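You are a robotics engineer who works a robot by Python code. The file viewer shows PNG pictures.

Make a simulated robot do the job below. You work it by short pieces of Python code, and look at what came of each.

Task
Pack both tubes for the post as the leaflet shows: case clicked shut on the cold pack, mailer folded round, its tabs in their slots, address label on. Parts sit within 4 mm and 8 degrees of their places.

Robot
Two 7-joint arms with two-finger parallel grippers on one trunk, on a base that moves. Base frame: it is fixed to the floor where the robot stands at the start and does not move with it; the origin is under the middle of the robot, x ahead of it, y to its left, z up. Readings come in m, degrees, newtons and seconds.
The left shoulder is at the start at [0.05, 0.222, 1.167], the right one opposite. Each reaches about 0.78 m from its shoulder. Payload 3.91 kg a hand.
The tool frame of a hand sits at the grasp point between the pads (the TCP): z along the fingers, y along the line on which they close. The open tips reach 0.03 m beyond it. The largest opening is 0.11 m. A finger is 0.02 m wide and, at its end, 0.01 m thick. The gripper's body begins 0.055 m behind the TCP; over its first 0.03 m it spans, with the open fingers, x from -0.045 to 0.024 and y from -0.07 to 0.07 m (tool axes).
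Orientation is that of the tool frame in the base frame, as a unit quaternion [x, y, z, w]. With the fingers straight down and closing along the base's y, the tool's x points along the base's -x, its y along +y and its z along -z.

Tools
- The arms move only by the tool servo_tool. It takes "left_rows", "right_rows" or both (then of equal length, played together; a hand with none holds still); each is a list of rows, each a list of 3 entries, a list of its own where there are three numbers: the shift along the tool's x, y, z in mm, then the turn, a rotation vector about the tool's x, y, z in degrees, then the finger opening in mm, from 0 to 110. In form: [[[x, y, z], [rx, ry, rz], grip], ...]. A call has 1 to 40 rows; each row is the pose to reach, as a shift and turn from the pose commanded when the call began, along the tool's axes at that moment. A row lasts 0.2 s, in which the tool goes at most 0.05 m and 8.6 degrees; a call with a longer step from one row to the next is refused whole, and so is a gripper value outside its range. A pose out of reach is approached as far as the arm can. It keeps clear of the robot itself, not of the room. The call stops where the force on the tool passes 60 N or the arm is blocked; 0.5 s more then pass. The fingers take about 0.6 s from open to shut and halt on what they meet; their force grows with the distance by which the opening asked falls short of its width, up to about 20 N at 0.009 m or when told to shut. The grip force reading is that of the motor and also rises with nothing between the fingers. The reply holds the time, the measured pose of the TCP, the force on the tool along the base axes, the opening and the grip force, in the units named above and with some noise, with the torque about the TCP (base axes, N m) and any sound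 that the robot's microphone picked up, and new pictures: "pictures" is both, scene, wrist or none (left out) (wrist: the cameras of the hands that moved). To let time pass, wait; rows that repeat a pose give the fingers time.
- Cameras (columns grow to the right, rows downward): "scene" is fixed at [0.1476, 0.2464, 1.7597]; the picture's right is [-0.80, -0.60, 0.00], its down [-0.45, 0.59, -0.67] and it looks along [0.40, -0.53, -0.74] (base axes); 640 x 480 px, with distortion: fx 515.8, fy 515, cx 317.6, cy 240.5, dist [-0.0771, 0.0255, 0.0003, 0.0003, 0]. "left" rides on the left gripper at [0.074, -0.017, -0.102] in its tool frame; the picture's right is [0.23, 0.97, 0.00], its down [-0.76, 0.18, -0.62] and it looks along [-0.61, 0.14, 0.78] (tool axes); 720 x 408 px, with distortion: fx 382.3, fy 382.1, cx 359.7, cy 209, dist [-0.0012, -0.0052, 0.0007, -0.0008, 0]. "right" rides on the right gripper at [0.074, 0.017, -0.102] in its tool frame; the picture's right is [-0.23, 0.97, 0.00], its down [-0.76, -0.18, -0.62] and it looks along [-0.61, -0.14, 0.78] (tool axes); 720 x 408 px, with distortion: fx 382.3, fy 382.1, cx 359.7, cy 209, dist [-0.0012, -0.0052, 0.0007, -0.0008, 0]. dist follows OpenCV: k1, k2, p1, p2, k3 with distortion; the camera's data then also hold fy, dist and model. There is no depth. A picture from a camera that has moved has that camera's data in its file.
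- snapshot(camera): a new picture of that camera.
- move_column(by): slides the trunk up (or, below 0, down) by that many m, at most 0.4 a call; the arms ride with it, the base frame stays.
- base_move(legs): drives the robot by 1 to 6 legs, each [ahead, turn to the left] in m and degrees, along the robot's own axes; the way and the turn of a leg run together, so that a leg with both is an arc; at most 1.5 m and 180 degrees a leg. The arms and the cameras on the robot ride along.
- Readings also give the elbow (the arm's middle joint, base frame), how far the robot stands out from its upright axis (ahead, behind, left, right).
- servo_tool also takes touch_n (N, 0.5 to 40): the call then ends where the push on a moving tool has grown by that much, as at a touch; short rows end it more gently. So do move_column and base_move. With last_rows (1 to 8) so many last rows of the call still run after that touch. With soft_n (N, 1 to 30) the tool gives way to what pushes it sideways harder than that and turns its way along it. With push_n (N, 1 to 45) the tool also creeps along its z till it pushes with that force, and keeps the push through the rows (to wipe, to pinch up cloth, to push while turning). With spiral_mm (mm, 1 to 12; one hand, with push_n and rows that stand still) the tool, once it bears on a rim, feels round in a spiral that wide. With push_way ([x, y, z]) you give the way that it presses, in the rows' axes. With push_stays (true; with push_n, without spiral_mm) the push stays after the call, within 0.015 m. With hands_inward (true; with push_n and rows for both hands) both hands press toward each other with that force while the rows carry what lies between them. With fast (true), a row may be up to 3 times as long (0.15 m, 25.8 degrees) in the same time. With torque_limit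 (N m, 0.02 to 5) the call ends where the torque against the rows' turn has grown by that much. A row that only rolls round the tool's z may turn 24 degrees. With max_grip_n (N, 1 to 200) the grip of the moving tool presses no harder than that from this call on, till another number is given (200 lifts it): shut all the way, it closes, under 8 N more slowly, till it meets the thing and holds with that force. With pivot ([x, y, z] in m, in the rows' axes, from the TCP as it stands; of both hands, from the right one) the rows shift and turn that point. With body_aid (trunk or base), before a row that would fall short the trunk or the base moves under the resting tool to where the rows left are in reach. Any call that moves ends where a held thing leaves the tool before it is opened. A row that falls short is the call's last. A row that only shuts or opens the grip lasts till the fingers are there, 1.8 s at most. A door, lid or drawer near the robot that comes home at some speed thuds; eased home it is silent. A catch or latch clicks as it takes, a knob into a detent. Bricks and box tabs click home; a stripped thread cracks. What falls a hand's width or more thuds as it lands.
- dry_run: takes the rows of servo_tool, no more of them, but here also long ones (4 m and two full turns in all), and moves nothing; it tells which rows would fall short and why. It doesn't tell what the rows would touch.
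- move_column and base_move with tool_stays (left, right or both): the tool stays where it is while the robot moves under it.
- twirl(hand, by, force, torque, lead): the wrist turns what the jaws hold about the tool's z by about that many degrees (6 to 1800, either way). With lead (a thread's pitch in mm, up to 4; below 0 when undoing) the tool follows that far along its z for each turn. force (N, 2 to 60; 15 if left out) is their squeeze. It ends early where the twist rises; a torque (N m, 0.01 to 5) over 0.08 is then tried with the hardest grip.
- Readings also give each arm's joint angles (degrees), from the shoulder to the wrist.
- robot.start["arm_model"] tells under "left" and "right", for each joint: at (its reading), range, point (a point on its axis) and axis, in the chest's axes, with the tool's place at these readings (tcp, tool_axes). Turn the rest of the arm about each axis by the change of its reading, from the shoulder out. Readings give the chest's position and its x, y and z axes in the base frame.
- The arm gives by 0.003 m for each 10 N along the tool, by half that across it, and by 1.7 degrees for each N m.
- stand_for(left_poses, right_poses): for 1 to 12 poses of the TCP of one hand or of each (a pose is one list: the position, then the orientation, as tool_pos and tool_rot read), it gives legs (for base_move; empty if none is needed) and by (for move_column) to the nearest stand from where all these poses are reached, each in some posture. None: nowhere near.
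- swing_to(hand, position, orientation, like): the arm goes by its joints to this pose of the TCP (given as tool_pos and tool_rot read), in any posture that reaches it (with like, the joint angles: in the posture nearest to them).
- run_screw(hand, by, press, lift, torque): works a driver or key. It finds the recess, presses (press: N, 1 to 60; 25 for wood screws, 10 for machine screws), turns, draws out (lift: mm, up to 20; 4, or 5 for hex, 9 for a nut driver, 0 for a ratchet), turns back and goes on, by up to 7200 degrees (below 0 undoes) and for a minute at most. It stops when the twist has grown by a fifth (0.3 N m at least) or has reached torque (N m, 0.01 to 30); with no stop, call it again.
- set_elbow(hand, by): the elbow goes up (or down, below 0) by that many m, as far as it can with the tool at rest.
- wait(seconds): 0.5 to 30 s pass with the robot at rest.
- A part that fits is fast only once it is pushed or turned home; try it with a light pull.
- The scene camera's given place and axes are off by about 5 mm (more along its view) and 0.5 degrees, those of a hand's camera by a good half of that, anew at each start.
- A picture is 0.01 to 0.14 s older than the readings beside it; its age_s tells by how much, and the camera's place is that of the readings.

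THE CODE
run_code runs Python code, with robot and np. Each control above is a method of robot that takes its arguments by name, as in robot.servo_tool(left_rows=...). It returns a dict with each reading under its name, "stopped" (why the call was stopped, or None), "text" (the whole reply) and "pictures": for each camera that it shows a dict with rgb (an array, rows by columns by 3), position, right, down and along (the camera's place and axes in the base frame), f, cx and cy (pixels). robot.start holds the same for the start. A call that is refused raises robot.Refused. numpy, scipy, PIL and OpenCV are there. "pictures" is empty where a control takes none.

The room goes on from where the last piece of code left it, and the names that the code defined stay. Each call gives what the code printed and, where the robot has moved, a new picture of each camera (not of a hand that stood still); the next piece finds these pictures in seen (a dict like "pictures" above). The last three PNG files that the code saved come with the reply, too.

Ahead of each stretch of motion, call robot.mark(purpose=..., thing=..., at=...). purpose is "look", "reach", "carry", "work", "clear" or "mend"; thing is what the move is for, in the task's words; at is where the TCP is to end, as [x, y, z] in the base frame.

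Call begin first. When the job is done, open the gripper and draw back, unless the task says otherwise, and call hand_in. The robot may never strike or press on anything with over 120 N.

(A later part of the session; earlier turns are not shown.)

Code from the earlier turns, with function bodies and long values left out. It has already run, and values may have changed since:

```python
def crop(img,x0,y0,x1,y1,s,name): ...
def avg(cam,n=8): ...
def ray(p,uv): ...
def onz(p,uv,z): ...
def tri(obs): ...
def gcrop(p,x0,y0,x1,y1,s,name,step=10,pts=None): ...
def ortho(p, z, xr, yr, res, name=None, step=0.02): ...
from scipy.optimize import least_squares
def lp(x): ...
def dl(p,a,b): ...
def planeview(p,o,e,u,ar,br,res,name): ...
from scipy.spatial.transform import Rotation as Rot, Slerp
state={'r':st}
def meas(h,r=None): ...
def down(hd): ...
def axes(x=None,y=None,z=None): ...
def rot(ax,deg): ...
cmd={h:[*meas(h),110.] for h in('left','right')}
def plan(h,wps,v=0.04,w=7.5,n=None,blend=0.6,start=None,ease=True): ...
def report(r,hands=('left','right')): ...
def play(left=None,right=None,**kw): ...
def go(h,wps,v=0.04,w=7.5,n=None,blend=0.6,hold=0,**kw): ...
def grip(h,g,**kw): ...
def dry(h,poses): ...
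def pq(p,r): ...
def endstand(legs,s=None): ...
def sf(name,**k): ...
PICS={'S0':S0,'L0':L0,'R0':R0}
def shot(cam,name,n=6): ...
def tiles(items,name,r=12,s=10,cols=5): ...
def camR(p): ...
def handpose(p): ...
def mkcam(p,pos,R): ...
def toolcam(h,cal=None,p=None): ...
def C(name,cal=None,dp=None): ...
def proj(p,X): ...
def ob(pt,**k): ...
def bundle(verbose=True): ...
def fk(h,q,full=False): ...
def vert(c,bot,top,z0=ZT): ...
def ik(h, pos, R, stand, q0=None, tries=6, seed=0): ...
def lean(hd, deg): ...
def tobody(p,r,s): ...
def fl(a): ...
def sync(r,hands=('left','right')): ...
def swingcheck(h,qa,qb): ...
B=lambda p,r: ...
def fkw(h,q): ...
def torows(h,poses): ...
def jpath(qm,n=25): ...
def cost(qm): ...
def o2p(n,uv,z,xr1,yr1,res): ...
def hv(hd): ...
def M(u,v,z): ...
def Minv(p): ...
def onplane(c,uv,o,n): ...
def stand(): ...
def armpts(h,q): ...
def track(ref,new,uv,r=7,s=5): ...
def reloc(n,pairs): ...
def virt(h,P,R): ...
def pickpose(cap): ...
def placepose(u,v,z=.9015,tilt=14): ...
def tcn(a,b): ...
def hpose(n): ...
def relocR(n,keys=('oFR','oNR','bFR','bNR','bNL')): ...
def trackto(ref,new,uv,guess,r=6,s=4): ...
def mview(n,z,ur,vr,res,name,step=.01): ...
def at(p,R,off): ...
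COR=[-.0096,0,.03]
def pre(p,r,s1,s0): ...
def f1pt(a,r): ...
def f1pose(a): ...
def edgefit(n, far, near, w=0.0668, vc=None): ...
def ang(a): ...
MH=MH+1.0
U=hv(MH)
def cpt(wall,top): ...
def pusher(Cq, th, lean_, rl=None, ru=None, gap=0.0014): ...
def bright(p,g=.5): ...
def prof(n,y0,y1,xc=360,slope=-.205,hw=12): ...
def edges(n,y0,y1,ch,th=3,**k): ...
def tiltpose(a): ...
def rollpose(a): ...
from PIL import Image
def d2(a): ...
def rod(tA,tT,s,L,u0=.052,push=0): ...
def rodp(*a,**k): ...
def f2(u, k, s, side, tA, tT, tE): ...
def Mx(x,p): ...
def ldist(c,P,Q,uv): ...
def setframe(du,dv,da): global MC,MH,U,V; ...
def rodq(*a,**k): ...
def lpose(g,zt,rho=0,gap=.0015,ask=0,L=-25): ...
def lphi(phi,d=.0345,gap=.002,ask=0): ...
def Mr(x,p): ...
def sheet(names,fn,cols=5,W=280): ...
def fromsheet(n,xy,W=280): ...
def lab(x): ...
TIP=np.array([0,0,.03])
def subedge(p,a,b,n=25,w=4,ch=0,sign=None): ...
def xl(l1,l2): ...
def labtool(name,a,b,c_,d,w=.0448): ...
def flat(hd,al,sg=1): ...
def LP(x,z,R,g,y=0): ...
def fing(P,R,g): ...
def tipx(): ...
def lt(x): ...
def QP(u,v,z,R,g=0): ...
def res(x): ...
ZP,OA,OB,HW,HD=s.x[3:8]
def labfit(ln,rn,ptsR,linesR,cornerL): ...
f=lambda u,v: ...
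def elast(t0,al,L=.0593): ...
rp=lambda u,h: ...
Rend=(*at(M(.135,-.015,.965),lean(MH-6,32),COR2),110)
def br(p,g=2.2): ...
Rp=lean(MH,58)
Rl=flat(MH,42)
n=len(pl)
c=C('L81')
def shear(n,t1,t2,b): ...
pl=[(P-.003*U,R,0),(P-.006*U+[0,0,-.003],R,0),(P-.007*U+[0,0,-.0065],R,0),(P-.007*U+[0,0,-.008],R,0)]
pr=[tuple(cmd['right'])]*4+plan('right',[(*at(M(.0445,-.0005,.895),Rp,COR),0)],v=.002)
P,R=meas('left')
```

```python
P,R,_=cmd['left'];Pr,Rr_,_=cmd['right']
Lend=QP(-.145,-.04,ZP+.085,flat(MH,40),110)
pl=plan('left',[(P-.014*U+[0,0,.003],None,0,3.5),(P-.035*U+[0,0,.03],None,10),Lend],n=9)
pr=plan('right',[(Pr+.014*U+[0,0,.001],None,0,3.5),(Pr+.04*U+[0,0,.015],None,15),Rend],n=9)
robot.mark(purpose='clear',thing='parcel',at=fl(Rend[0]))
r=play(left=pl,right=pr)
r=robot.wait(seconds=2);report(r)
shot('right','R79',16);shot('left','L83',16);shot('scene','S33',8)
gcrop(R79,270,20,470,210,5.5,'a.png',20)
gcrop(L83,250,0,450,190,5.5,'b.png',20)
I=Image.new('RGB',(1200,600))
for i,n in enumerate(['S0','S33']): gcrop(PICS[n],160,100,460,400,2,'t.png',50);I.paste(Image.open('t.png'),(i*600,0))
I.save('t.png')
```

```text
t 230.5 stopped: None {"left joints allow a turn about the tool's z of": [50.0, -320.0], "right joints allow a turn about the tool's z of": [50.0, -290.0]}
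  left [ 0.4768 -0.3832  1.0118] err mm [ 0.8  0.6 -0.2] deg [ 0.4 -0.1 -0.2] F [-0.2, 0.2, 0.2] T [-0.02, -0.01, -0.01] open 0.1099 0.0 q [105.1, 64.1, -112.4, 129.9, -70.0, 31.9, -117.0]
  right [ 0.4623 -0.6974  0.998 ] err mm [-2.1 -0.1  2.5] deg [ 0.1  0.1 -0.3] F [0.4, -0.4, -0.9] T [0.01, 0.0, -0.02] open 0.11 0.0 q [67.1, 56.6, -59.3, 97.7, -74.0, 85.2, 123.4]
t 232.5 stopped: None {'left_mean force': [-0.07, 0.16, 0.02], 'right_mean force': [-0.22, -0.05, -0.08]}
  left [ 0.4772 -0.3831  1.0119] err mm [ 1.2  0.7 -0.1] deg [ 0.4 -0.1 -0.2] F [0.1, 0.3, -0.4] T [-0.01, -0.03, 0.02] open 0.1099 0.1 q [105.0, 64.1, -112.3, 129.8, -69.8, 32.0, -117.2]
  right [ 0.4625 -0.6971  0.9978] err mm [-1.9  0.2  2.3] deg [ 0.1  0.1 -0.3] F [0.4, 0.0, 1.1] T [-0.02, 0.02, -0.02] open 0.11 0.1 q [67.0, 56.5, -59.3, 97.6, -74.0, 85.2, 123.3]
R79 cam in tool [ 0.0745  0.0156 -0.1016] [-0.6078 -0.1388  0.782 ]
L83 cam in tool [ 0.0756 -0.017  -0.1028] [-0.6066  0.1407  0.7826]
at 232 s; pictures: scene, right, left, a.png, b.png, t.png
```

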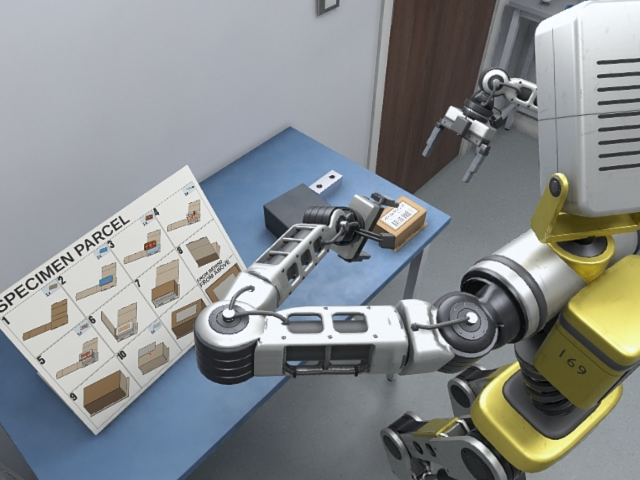

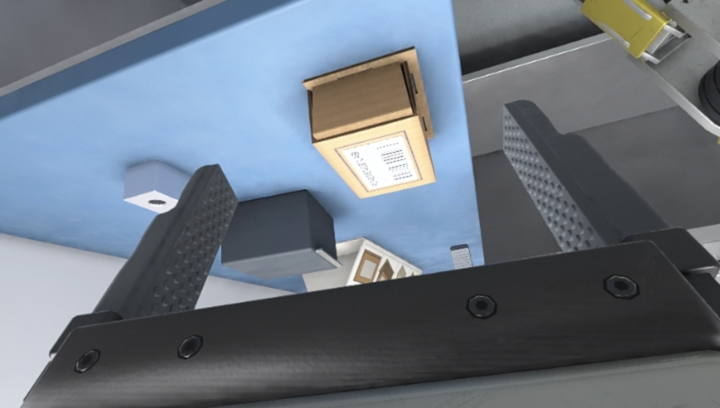

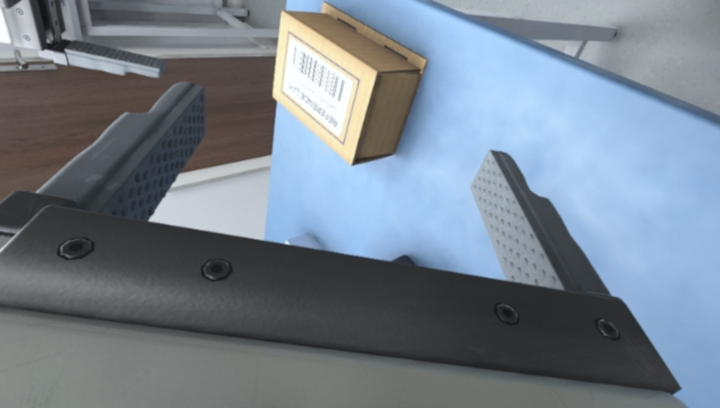

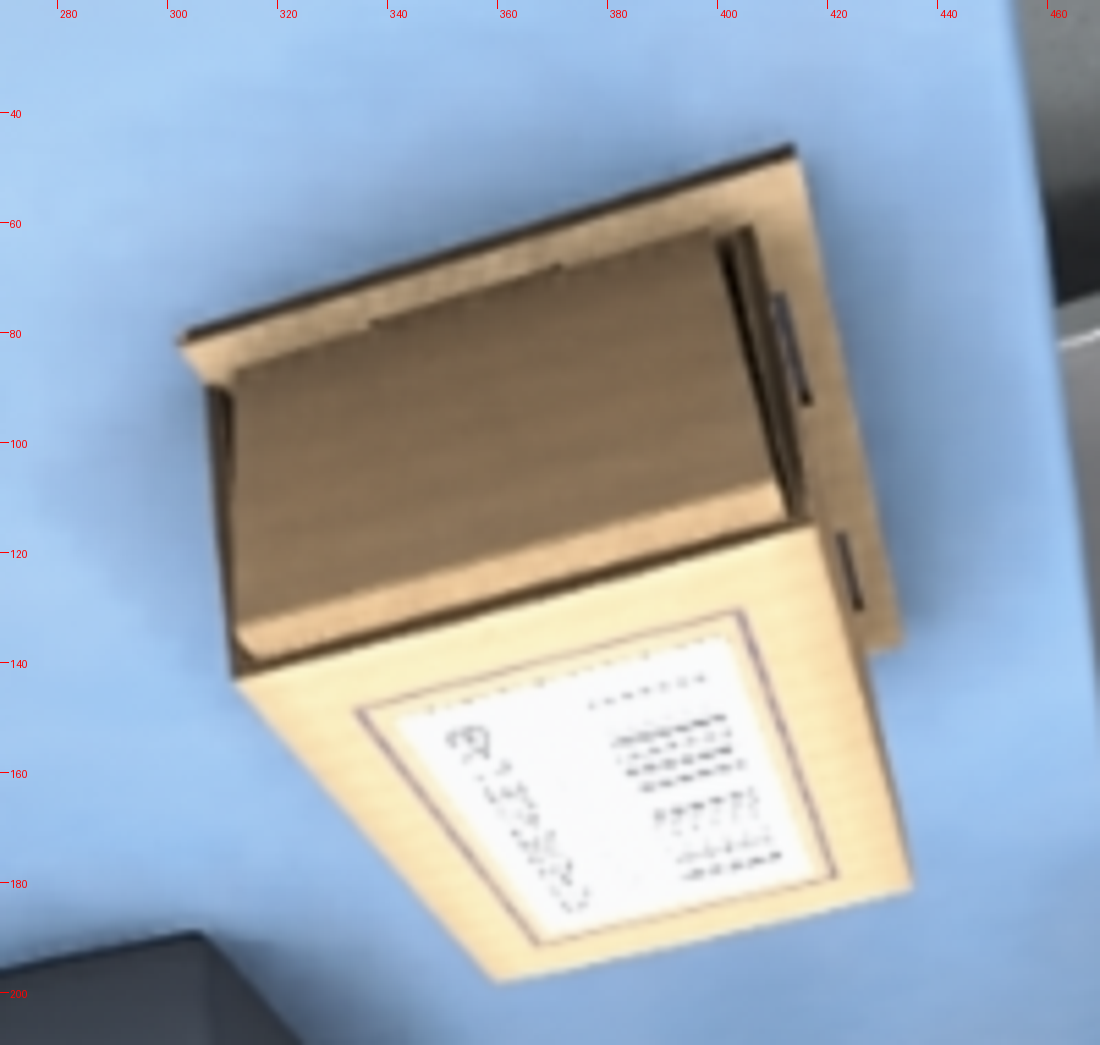

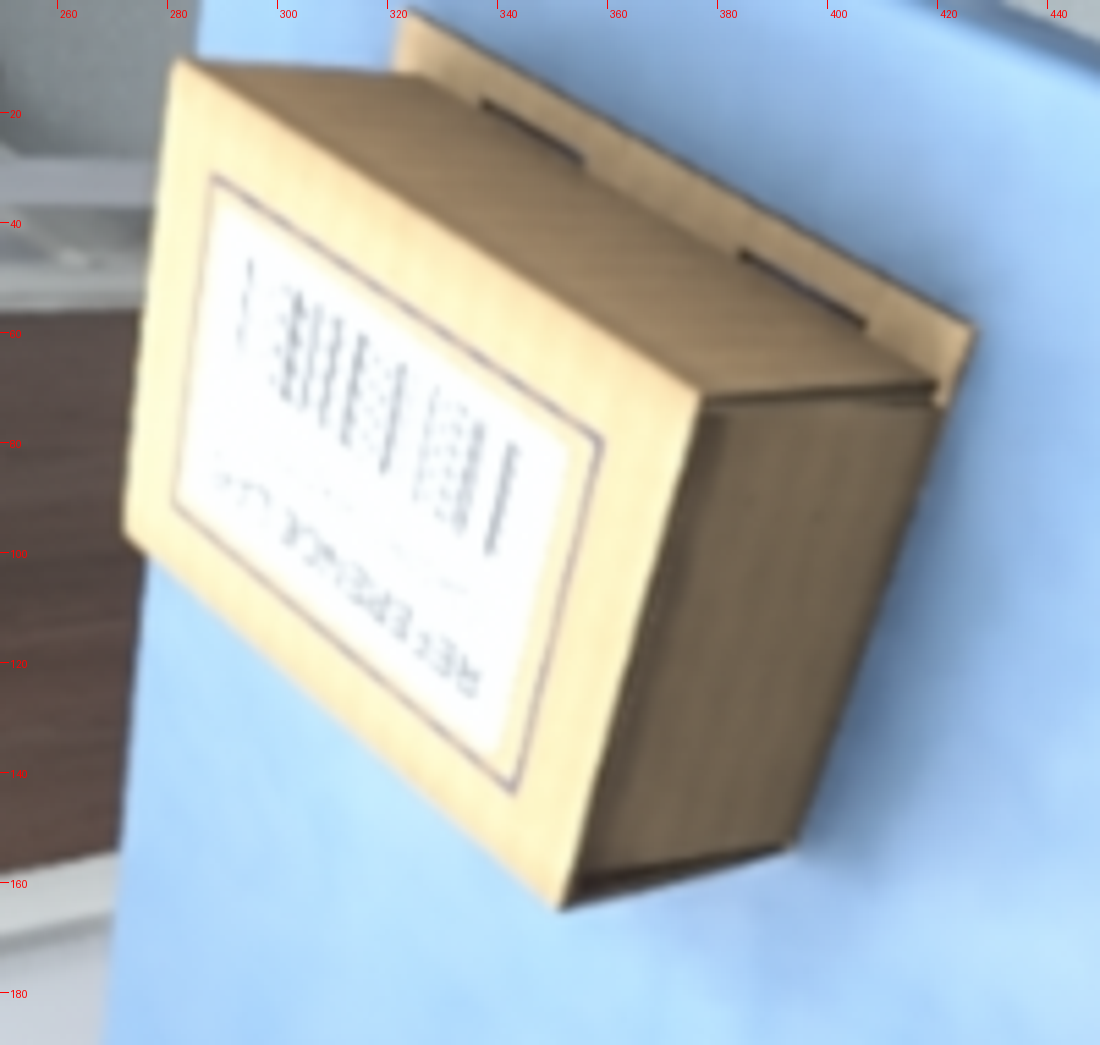

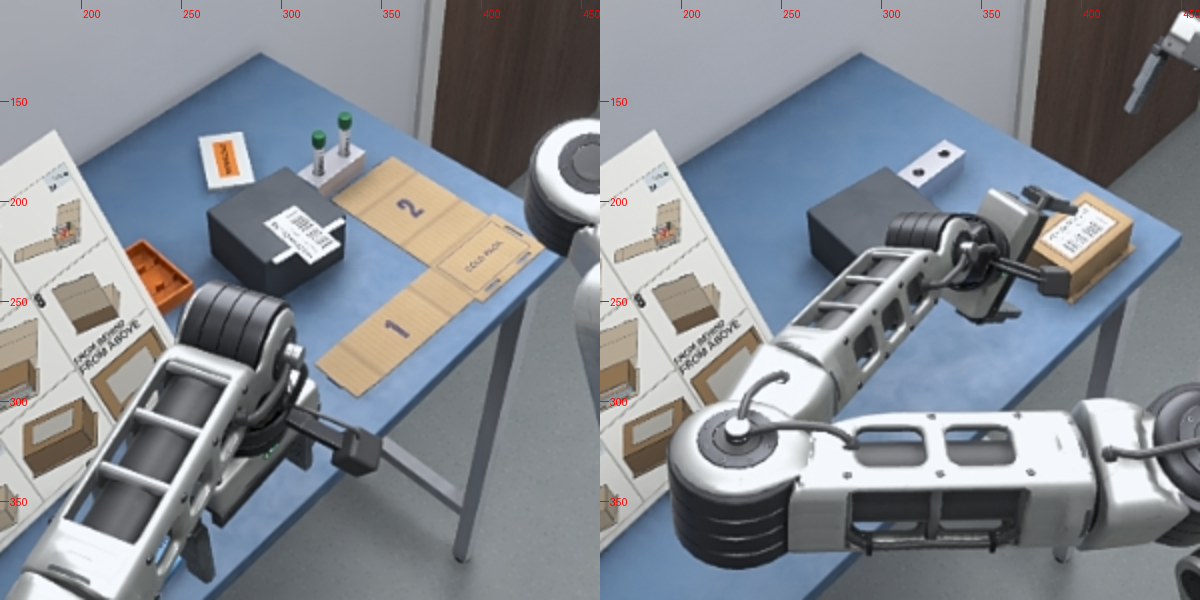

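```python
D={'R74':dict(base=[(297,72.3),(409,36.3)],footL=[(307,76.3),(328,69.8)],footR=[(372,55.8),(393,49.2)],t1=[(307,124),(404,96.8)],t2=[(308,135.8),(412,106.5)],ol=[(331,141.5),(399,123)],
     pts=[(328.5,142),(401.5,122.3),(305,136.5),(415.5,105.5),(294.5,73),(411.5,35.5),(434.5,130.5)]),
   'R79':dict(base=[(305,81.5),(412,49)],footL=[(314,86),(334,80)],footR=[(375,68),(397,61.3)],t1=[(315,132.5),(407,107.5)],t2=[(315,142.5),(415,116)],ol=[(337,148),(402,131.3)],
     pts=[(334.3,148.7),(404,130.7),(312.3,143.3),(418.3,115),(302,82.5),(414.5,48),(434.3,136.5)])}
for n,d in D.items():
    p=PICS[n];c=C(n);L={k:subedge(p,*v,w=2,ch=0 if k!='t2' else 0) for k,v in d.items() if k not in('pts','ol')}
    mod=np.array([(OA,OB,.0465),(OA,-OB,.0465),(.0587,.0365,.0465),(.0587,-.0365,.0465),(.0655,.0368,0),(.0655,-.0444,0),(-.0585,-.0444,0)])
    T=lambda x,q:M(*(Rot.from_rotvec(x[3:]).apply(q)+x[:3]+[0,0,.8622]))
    s=least_squares(lambda x:np.r_[(proj(c,[T(x,q) for q in mod])-d['pts']).ravel(),x[3:5]/.003],np.zeros(6),x_scale=.001);x=s.x
    def uof(k,z):
        w=Minv(onplane(c,L[k][0],T(x,[0,0,z]),[0,0,1]))[0];return Rot.from_rotvec(x[3:]).inv().apply(w-x[:3]-[0,0,.8622])[0]
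    b,fo,t1,t2=uof('base',0),(uof('footL',.0005)+uof('footR',.0005))/2,uof('t1',.0415),uof('t2',.0465)
    print(n,x.round(4),np.abs(s.fun).max().round(1),'base',round(b,4),'foot',round(fo,4),'top1',round(t1,4),'top2',round(t2,4),'lean',np.degrees(np.arctan2(t1-fo,.041)).round(1))
gcrop(br(L83),335,130,415,180,14,'a.png',10)
```

```text
R74 [-0.0027 -0.0006 -0.0009  0.0018  0.0005 -0.0004] 1.2 base 0.0652 foot 0.0598 top1 0.0635 top2 0.0589 lean 5.2
R79 [-0.0152  0.0002 -0.0002  0.0012  0.0002 -0.0134] 0.9 base 0.0653 foot 0.059 top1 0.0625 top2 0.059 lean 4.8
at 232 s; pictures: a.png
```

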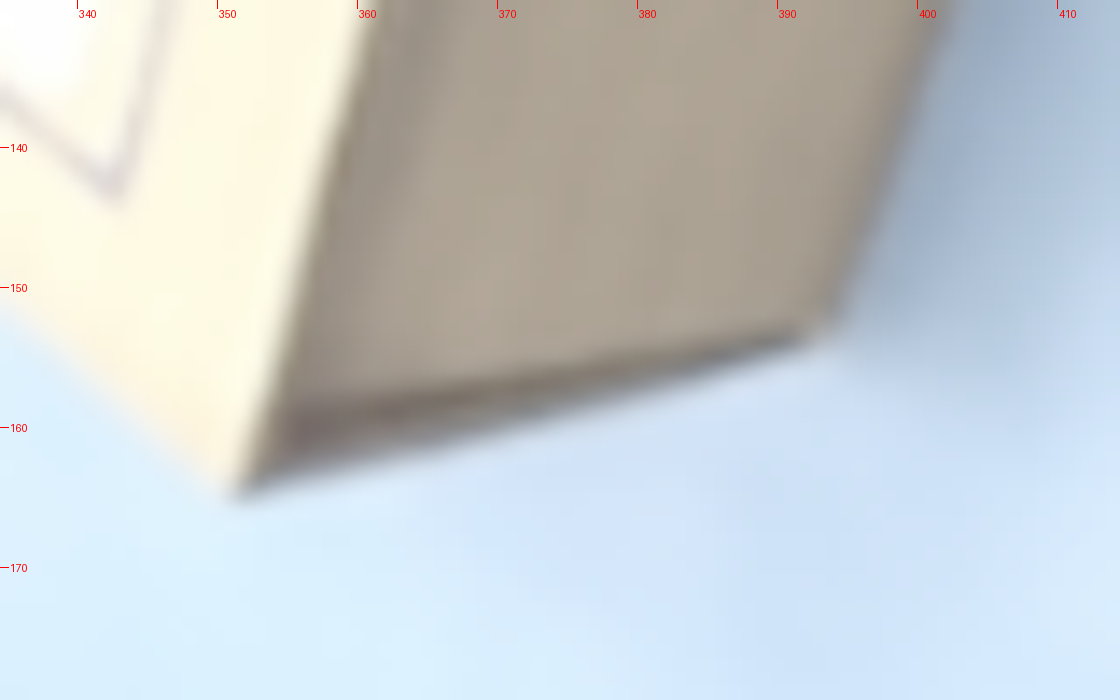

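Request:
hand_in()

```text
Handed in.
```

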